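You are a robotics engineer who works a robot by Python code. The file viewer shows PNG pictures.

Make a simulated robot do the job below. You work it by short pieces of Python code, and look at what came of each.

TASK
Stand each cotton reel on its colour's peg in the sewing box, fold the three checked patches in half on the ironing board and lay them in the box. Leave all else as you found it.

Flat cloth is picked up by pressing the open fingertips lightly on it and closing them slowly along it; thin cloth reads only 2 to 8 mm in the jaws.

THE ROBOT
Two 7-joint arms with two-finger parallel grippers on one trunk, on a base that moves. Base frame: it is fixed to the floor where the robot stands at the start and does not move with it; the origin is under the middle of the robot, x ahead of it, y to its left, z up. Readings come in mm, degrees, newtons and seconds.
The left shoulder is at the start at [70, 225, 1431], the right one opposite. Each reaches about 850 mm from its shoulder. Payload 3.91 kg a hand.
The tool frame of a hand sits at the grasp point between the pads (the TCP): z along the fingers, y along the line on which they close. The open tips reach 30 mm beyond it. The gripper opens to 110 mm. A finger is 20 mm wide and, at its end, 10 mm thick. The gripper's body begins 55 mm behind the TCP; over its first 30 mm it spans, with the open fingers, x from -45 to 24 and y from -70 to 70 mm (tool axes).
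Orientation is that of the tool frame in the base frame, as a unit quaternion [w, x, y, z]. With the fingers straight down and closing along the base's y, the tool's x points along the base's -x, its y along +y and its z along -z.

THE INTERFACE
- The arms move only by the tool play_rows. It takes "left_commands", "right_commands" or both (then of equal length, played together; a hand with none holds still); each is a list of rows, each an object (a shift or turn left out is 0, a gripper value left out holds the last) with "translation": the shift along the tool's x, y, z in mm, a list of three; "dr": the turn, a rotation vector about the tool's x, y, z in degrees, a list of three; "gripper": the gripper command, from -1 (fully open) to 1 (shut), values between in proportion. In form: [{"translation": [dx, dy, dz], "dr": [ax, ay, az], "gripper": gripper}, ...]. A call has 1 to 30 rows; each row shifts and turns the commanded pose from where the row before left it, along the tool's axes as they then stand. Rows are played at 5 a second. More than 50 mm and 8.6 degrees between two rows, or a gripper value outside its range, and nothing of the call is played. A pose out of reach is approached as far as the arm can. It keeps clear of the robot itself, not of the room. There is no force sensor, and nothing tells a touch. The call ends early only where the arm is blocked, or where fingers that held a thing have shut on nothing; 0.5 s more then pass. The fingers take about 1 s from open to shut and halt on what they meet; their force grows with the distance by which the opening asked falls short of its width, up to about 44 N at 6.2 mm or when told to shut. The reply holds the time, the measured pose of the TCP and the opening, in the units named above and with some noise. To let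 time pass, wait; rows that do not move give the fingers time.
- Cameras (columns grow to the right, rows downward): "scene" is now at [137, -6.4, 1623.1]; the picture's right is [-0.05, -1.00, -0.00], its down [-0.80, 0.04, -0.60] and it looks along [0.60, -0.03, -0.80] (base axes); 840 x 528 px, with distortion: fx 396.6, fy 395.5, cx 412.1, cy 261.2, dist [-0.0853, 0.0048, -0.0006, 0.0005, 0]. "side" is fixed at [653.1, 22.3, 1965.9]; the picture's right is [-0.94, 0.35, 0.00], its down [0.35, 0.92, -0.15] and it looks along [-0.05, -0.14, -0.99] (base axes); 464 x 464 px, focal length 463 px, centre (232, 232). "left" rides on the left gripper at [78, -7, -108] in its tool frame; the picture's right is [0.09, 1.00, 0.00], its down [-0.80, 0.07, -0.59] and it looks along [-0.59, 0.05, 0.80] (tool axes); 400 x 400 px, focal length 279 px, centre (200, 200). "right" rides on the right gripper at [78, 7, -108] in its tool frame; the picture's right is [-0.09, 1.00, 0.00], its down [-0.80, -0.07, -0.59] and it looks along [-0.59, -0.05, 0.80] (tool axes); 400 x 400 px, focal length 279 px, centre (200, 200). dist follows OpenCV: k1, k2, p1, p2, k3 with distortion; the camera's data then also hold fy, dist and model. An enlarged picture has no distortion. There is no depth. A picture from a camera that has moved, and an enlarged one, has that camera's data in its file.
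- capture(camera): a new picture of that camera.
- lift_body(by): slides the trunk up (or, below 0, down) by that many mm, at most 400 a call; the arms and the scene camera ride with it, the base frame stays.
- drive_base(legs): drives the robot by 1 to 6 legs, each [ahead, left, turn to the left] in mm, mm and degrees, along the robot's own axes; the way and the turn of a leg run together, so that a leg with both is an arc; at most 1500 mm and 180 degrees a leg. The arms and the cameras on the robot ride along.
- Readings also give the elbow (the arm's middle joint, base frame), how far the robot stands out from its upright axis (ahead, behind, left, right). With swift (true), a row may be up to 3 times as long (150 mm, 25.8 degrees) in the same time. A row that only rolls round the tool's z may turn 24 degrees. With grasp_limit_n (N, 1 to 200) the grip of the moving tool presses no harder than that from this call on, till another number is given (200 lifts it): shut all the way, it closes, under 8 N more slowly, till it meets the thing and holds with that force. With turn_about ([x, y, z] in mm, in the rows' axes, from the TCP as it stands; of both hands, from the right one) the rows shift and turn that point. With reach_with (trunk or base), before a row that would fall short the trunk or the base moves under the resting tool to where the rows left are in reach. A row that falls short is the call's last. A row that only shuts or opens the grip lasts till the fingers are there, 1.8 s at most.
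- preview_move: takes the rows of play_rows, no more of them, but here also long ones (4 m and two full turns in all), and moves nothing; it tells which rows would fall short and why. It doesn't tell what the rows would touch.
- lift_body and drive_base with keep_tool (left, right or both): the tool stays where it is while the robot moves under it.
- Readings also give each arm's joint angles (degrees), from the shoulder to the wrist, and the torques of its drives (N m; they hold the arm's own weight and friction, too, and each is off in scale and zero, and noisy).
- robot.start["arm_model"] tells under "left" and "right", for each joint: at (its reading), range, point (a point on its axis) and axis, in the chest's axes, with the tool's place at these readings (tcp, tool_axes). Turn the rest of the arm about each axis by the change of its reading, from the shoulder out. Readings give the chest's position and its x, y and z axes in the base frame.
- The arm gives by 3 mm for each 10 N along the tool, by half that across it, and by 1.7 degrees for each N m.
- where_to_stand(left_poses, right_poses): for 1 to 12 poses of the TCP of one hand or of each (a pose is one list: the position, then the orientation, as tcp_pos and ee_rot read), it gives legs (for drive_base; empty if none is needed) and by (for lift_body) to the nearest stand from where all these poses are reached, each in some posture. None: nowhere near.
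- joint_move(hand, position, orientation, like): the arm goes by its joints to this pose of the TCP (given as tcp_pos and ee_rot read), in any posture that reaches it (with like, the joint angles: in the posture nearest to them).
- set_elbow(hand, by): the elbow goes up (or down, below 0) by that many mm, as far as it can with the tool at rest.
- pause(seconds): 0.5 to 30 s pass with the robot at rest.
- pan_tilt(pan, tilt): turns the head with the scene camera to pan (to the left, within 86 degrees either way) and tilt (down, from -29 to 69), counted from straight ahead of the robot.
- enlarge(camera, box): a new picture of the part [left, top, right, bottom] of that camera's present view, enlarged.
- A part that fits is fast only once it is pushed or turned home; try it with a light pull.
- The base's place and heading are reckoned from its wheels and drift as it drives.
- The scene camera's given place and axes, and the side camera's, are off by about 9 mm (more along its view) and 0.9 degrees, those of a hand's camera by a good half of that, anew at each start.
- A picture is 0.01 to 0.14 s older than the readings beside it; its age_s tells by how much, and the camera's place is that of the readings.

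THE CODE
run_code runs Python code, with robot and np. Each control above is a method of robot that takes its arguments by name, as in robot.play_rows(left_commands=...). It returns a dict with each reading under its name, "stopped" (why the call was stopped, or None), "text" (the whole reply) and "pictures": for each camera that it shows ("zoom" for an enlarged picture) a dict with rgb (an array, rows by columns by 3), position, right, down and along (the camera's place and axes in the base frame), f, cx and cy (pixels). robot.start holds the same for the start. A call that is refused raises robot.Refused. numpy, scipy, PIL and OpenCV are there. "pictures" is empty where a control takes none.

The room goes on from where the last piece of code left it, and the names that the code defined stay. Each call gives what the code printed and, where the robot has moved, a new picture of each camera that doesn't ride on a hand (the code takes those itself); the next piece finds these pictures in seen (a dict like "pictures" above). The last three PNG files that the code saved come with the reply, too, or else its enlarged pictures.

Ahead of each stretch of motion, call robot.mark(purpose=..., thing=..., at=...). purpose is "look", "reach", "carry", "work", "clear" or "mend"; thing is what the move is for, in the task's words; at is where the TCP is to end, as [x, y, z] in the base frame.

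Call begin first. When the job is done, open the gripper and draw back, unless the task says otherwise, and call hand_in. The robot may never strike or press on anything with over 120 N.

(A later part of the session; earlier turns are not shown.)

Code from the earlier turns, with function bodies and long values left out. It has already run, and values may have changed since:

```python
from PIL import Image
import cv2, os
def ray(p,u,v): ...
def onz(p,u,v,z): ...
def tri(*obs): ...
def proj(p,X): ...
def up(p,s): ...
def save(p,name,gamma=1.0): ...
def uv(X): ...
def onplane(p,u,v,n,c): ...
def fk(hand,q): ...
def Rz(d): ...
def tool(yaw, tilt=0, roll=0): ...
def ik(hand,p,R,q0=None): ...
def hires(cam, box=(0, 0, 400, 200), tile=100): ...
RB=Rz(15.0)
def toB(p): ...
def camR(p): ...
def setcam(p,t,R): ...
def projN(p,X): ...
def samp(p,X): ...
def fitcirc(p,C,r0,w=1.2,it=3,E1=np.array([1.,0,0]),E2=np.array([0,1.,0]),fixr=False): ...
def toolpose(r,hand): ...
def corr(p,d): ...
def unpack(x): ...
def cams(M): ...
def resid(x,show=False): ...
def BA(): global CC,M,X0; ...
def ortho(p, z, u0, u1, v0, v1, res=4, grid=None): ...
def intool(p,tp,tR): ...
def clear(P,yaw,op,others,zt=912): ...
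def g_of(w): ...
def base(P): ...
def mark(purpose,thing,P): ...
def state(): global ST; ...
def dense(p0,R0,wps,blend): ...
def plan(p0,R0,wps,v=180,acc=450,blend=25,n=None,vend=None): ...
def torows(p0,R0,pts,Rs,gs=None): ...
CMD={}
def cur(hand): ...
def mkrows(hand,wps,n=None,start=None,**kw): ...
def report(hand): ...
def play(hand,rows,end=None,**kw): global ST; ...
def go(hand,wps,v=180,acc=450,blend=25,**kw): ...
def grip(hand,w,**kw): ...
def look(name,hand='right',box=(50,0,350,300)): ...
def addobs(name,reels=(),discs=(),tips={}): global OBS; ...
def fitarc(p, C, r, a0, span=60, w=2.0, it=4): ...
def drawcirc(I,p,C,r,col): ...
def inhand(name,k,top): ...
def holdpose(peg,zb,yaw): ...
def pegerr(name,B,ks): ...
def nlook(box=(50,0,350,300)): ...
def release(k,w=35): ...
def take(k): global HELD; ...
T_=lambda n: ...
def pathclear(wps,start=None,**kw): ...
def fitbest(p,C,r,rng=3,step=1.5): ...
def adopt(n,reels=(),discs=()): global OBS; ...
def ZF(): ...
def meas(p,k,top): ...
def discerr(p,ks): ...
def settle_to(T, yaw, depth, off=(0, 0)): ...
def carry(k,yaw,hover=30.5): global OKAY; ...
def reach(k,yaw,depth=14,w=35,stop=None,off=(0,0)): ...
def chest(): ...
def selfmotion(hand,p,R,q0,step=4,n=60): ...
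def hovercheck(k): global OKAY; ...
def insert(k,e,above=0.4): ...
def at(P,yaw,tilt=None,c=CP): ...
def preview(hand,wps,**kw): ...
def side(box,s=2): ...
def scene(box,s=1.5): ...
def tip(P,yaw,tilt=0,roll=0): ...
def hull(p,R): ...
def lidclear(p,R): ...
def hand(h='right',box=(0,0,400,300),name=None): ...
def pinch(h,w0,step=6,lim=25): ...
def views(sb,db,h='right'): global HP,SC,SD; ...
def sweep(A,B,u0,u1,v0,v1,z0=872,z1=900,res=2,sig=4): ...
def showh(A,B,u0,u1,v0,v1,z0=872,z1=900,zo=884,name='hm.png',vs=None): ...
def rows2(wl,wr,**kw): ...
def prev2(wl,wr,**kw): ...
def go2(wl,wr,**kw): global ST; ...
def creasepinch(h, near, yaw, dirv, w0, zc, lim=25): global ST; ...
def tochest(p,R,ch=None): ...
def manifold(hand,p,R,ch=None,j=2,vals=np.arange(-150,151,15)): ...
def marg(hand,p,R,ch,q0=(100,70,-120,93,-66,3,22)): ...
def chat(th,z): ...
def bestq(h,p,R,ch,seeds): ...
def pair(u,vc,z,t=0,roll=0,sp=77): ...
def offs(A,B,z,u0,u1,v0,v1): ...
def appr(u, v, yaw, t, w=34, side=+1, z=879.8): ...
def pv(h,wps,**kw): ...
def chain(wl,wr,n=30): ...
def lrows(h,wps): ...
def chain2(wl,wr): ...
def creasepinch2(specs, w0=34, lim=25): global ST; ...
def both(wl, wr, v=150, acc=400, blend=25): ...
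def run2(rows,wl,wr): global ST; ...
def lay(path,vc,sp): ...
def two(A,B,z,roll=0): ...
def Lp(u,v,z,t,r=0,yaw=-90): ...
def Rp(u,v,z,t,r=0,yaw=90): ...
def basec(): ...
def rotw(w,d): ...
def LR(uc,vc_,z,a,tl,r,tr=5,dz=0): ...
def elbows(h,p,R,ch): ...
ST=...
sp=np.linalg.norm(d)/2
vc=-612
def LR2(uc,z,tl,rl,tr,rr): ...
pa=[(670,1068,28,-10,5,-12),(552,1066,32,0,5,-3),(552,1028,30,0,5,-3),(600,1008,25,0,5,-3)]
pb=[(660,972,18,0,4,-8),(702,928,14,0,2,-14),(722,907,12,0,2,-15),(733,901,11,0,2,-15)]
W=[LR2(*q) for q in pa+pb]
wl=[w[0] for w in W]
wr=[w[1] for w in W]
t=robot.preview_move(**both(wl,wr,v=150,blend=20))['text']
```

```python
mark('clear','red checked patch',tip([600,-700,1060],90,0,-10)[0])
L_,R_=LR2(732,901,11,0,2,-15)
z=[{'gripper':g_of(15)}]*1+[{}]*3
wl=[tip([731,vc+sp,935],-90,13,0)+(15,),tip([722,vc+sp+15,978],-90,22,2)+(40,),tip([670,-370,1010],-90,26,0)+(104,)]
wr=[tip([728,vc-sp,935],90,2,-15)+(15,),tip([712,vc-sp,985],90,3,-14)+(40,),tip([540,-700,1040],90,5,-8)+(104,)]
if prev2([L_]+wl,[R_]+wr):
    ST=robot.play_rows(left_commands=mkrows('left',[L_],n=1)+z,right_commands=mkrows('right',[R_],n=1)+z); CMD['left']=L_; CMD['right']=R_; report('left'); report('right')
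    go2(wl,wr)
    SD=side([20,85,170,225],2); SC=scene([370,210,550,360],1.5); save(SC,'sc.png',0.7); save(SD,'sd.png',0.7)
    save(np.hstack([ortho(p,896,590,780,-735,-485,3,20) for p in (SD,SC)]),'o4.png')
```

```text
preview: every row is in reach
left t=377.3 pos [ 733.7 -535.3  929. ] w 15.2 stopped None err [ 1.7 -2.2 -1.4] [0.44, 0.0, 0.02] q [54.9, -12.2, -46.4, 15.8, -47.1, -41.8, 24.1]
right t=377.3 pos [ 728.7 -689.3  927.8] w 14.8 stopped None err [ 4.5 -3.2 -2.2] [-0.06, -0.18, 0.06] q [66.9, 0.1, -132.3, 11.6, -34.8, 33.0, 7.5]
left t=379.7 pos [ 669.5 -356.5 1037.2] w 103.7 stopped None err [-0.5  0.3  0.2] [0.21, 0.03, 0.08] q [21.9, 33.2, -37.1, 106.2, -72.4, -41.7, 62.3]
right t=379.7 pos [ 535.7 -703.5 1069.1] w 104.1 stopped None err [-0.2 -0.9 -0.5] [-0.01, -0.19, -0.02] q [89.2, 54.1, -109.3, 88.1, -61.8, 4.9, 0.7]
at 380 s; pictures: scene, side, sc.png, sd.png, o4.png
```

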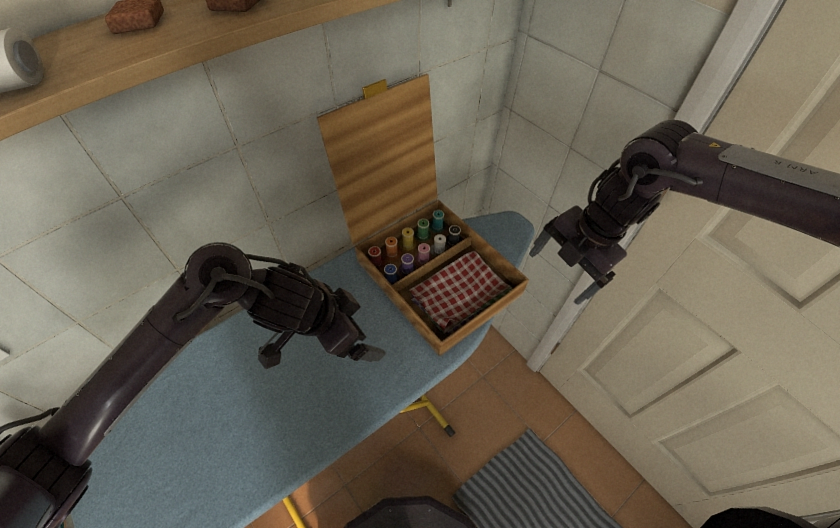

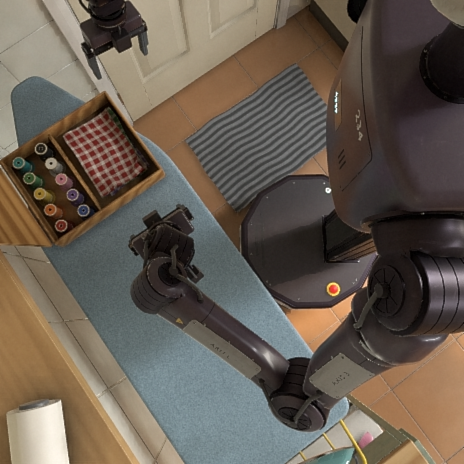

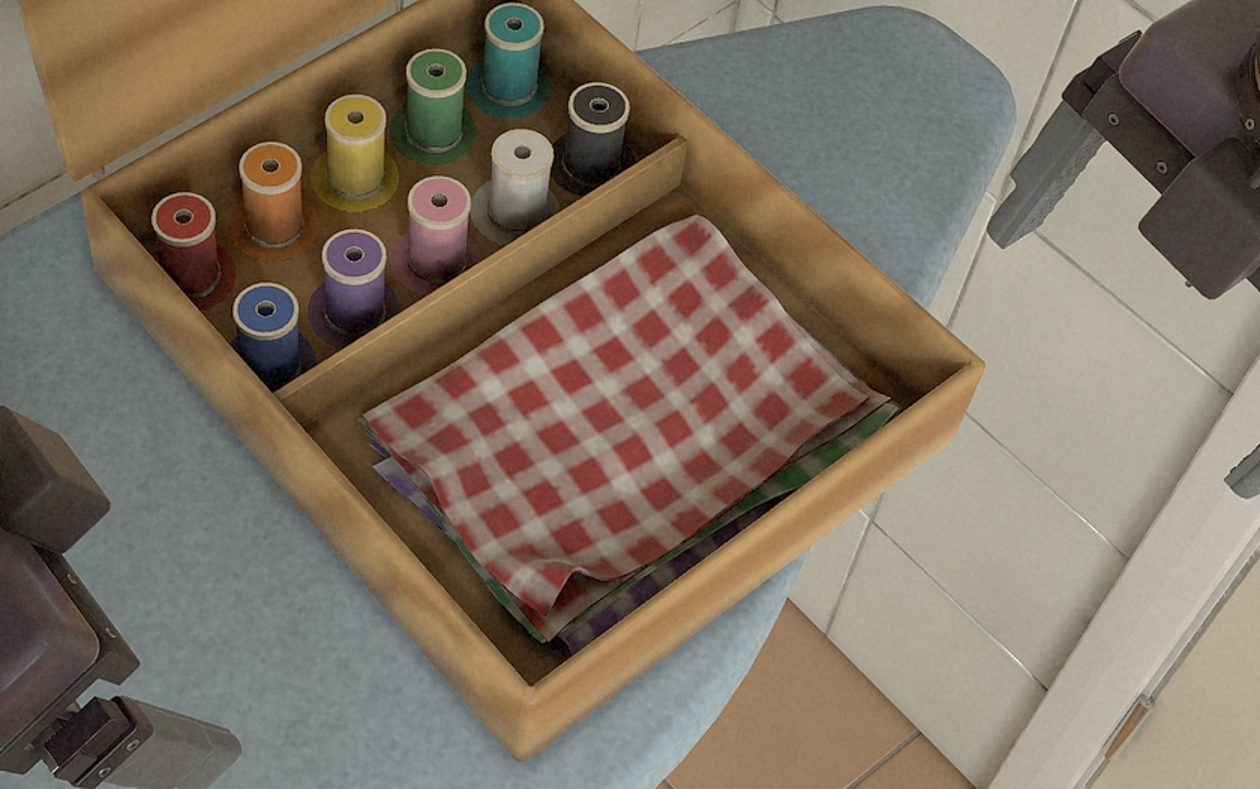

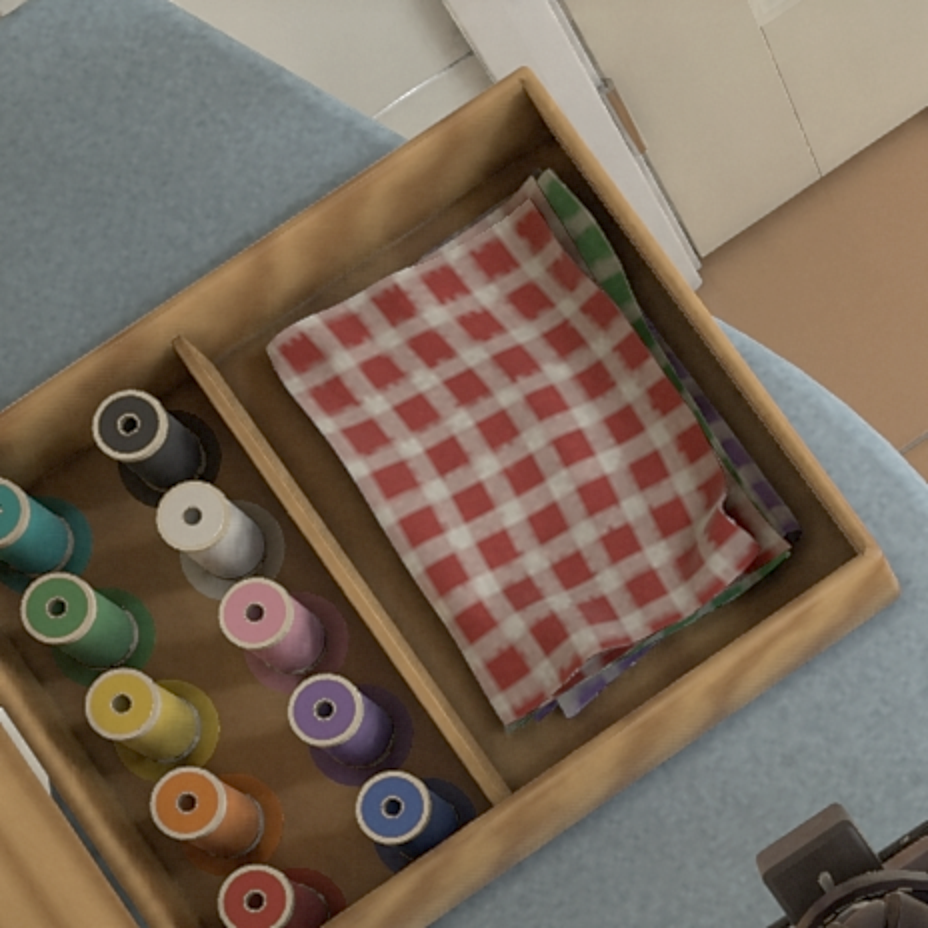

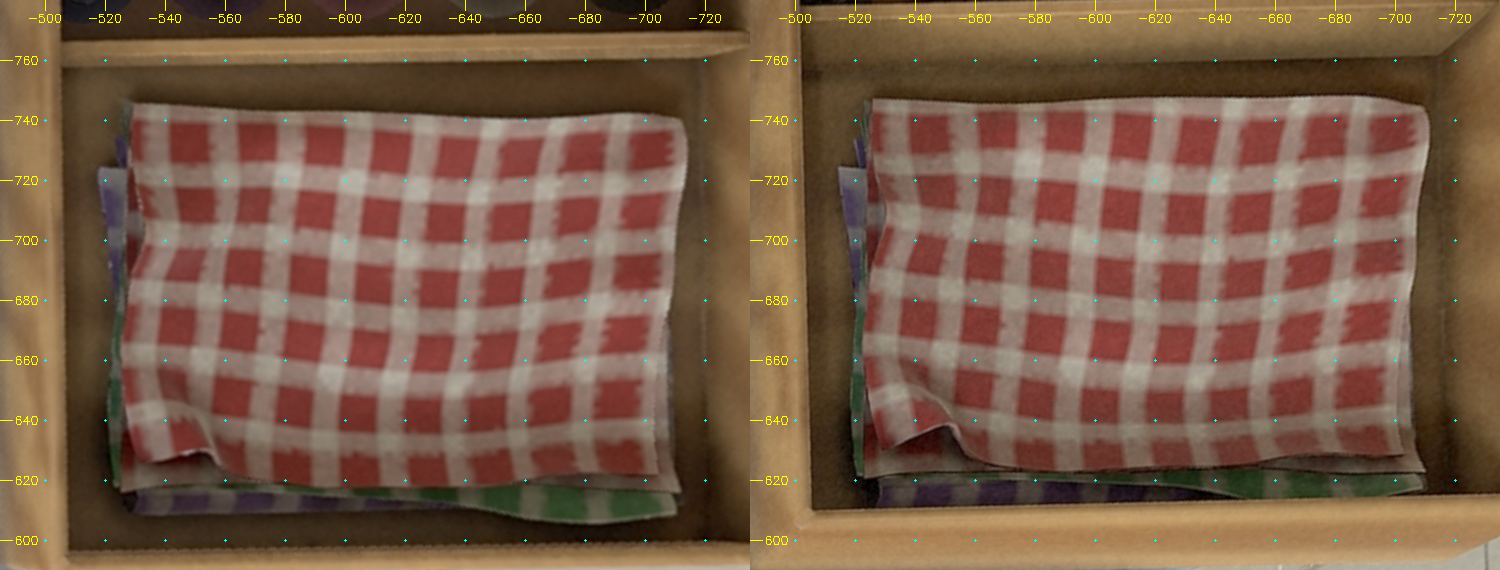

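```python
A=robot.start['pictures']['side']['rgb']; B=robot.capture(camera='side')['pictures']['side']['rgb']
Image.fromarray(np.hstack([cv2.resize(x,(800,800),interpolation=cv2.INTER_CUBIC) for x in (A,B)])).save('cmp.png')
print('wave top',tri((SC,575,570),(SD,724,503)),'crease R',tri((SC,697,215),(SD,268,345)),'crease L',tri((SC,364,414),(SD,505,722)))
Z=scene([360,195,480,295],1.5); save(Z,'reels.png',0.7)
print(ST['left_width'],ST['right_width'])
```

```text
wave top (array([ 628.1, -541.5,  925.7]), [2.2212938389870582, 2.221293838987182]) crease R (array([ 738.2, -703.9,  908. ]), [1.941615999279934, 1.9416159992801088]) crease L (array([ 744.2, -526.3,  902.3]), [1.9972511998194515, 1.9972511998192843])
103.7 104.1
at 380 s; pictures: cmp.png, reels.png
```

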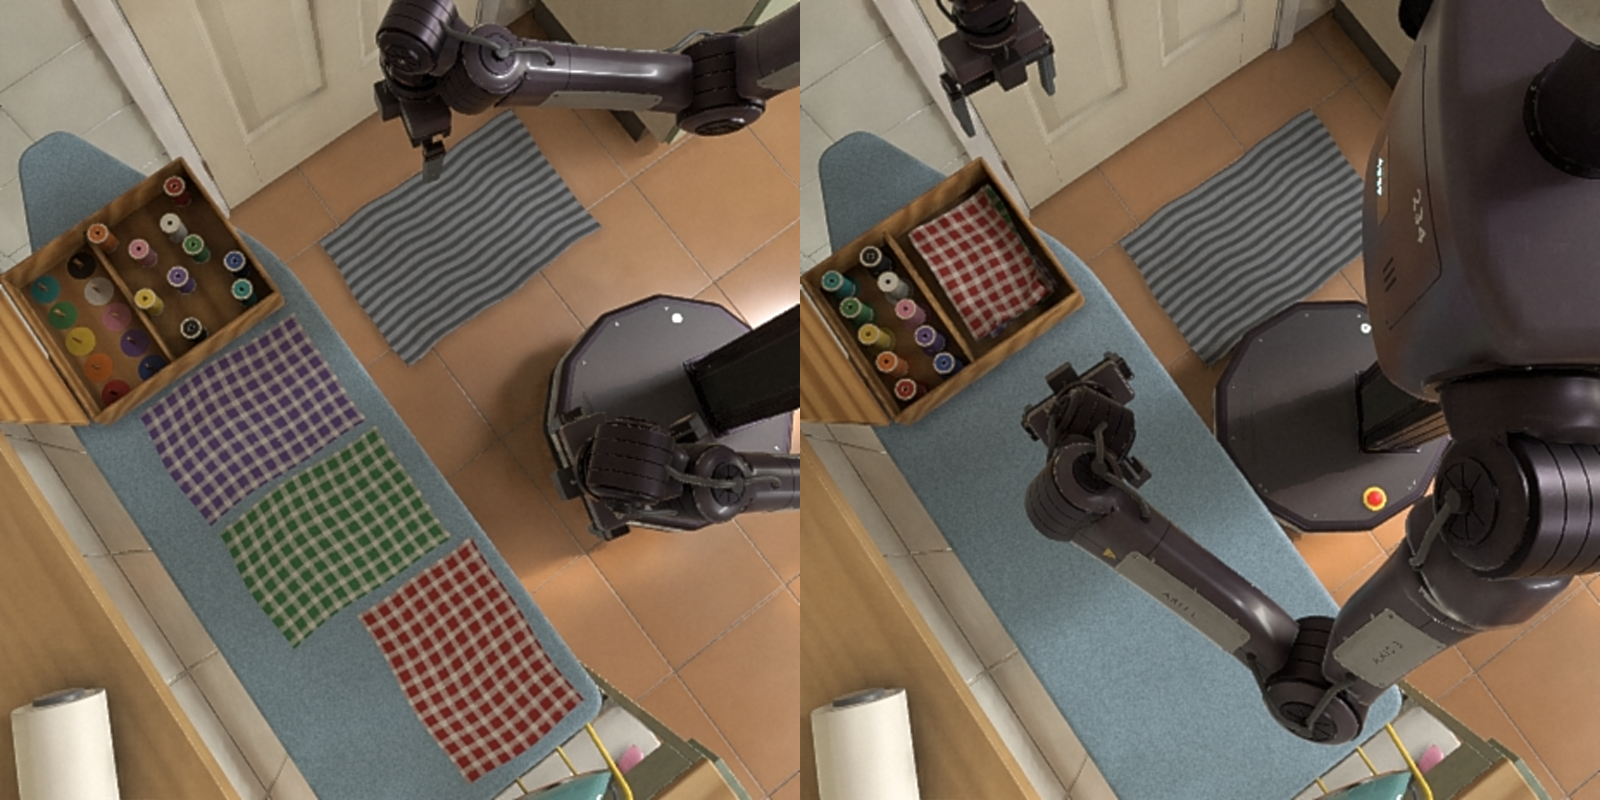

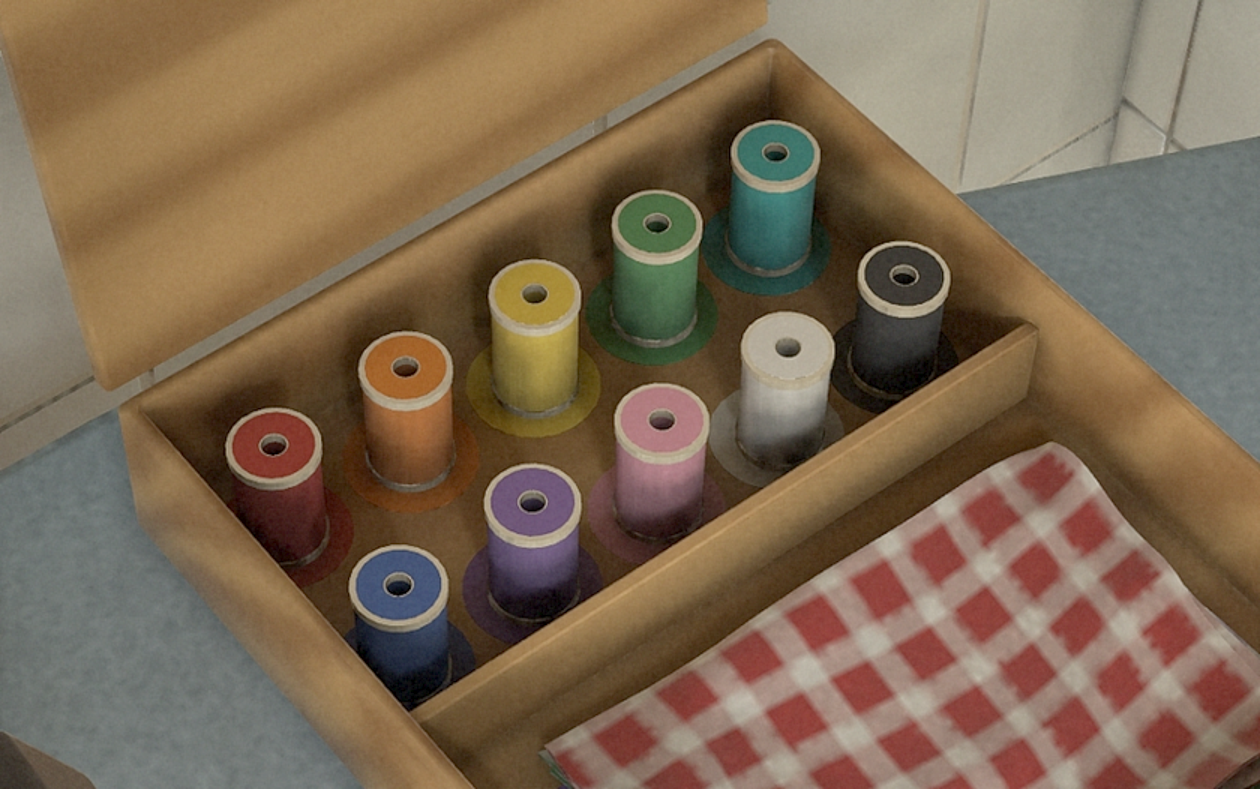

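```python
wps=[tip([660,-500,985],-90,20,0)+(30,),tip([655,-574,950],-90,14,0)+(0,),tip([653,-575,902.5],-90,12,0)]
st_=[tip([636,-555,902],-90,12,0),tip([623,-530,902],-90,12,0)]
out=[tip([626,-530,945],-90,15,0)+(0,),tip([635,-490,990],-90,22,0)+(50,),tip([640,-340,1010],-90,26,0)+(104,)]
if preview('left',wps+st_+out):
    mark('work','red checked patch',st_[-1][0])
    go('left',wps,v=170,blend=20)
    go('left',st_,v=45,acc=200,blend=8)
    mark('clear','red checked patch',out[-1][0])
    go('left',out,v=180)
    SD=side([20,85,170,225],2); SC=scene([370,210,550,360],1.5); save(SC,'sc.png',0.7)
    save(np.hstack([ortho(p,896,590,780,-735,-485,3,20) for p in (SD,SC)]),'o4.png')
```

```text
preview: every row is in reach
left t=382.4 pos [ 653.4 -570.1  931.5] w 39.1 stopped None err [ 0.4 -1.4 -0.3] [-0.03, 0.01, -0.22] q [50.6, -14.4, -55.6, 26.6, -49.2, -42.6, 38.7]
left t=384.6 pos [ 622.2 -524.1  931. ] w 0.4 stopped None err [-0.8 -0.3 -0.3] [0.16, 0.19, 0.25] q [41.0, -2.9, -57.2, 52.1, -56.5, -49.8, 50.9]
left t=386.9 pos [ 639.  -326.7 1037.7] w 103.4 stopped None err [-1.   0.1  0.7] [0.22, 0.21, 0.13] q [17.2, 39.4, -38.5, 114.9, -69.6, -41.3, 65.3]
at 387 s; pictures: scene, side, sc.png, o4.png
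```

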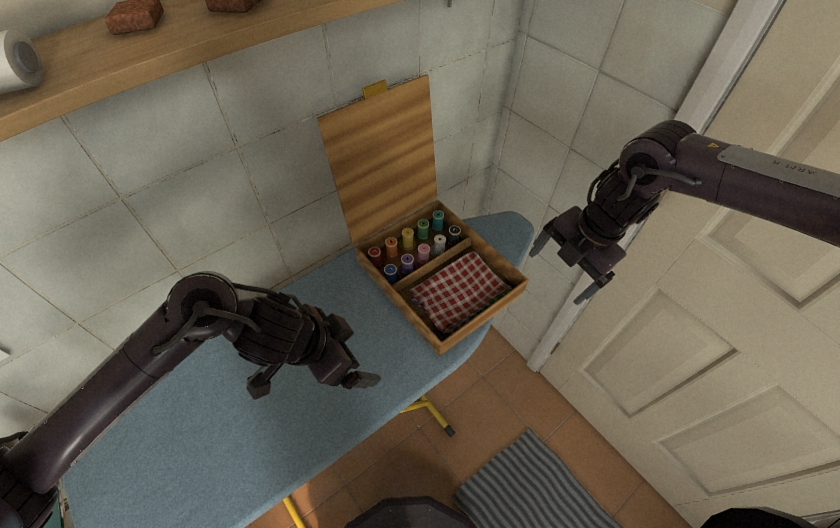

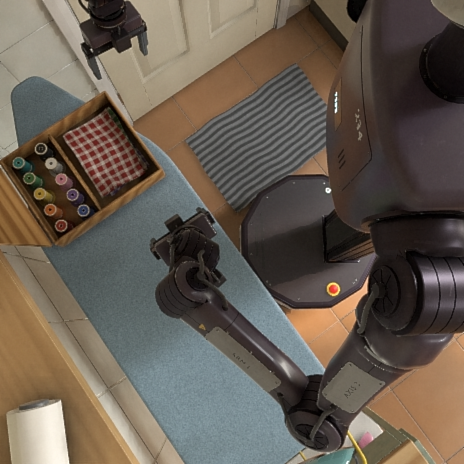

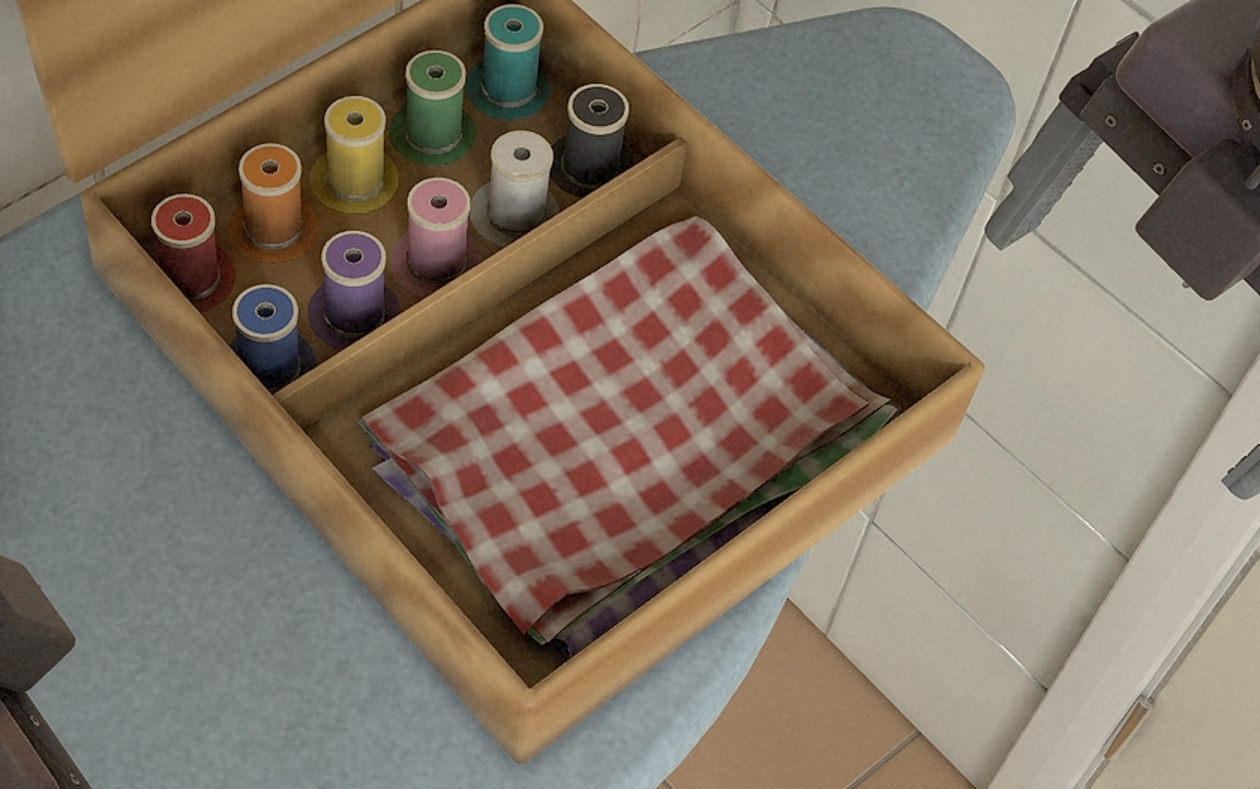

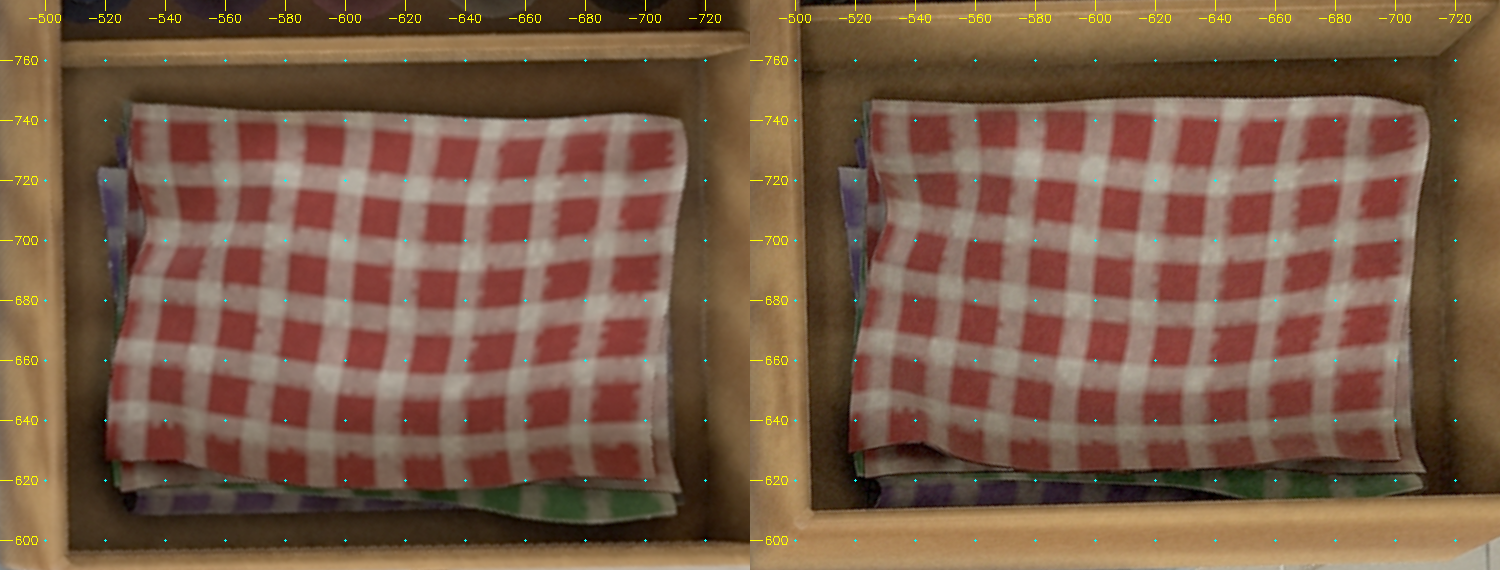

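Request:
hand_in()

```text
Handed in.
```

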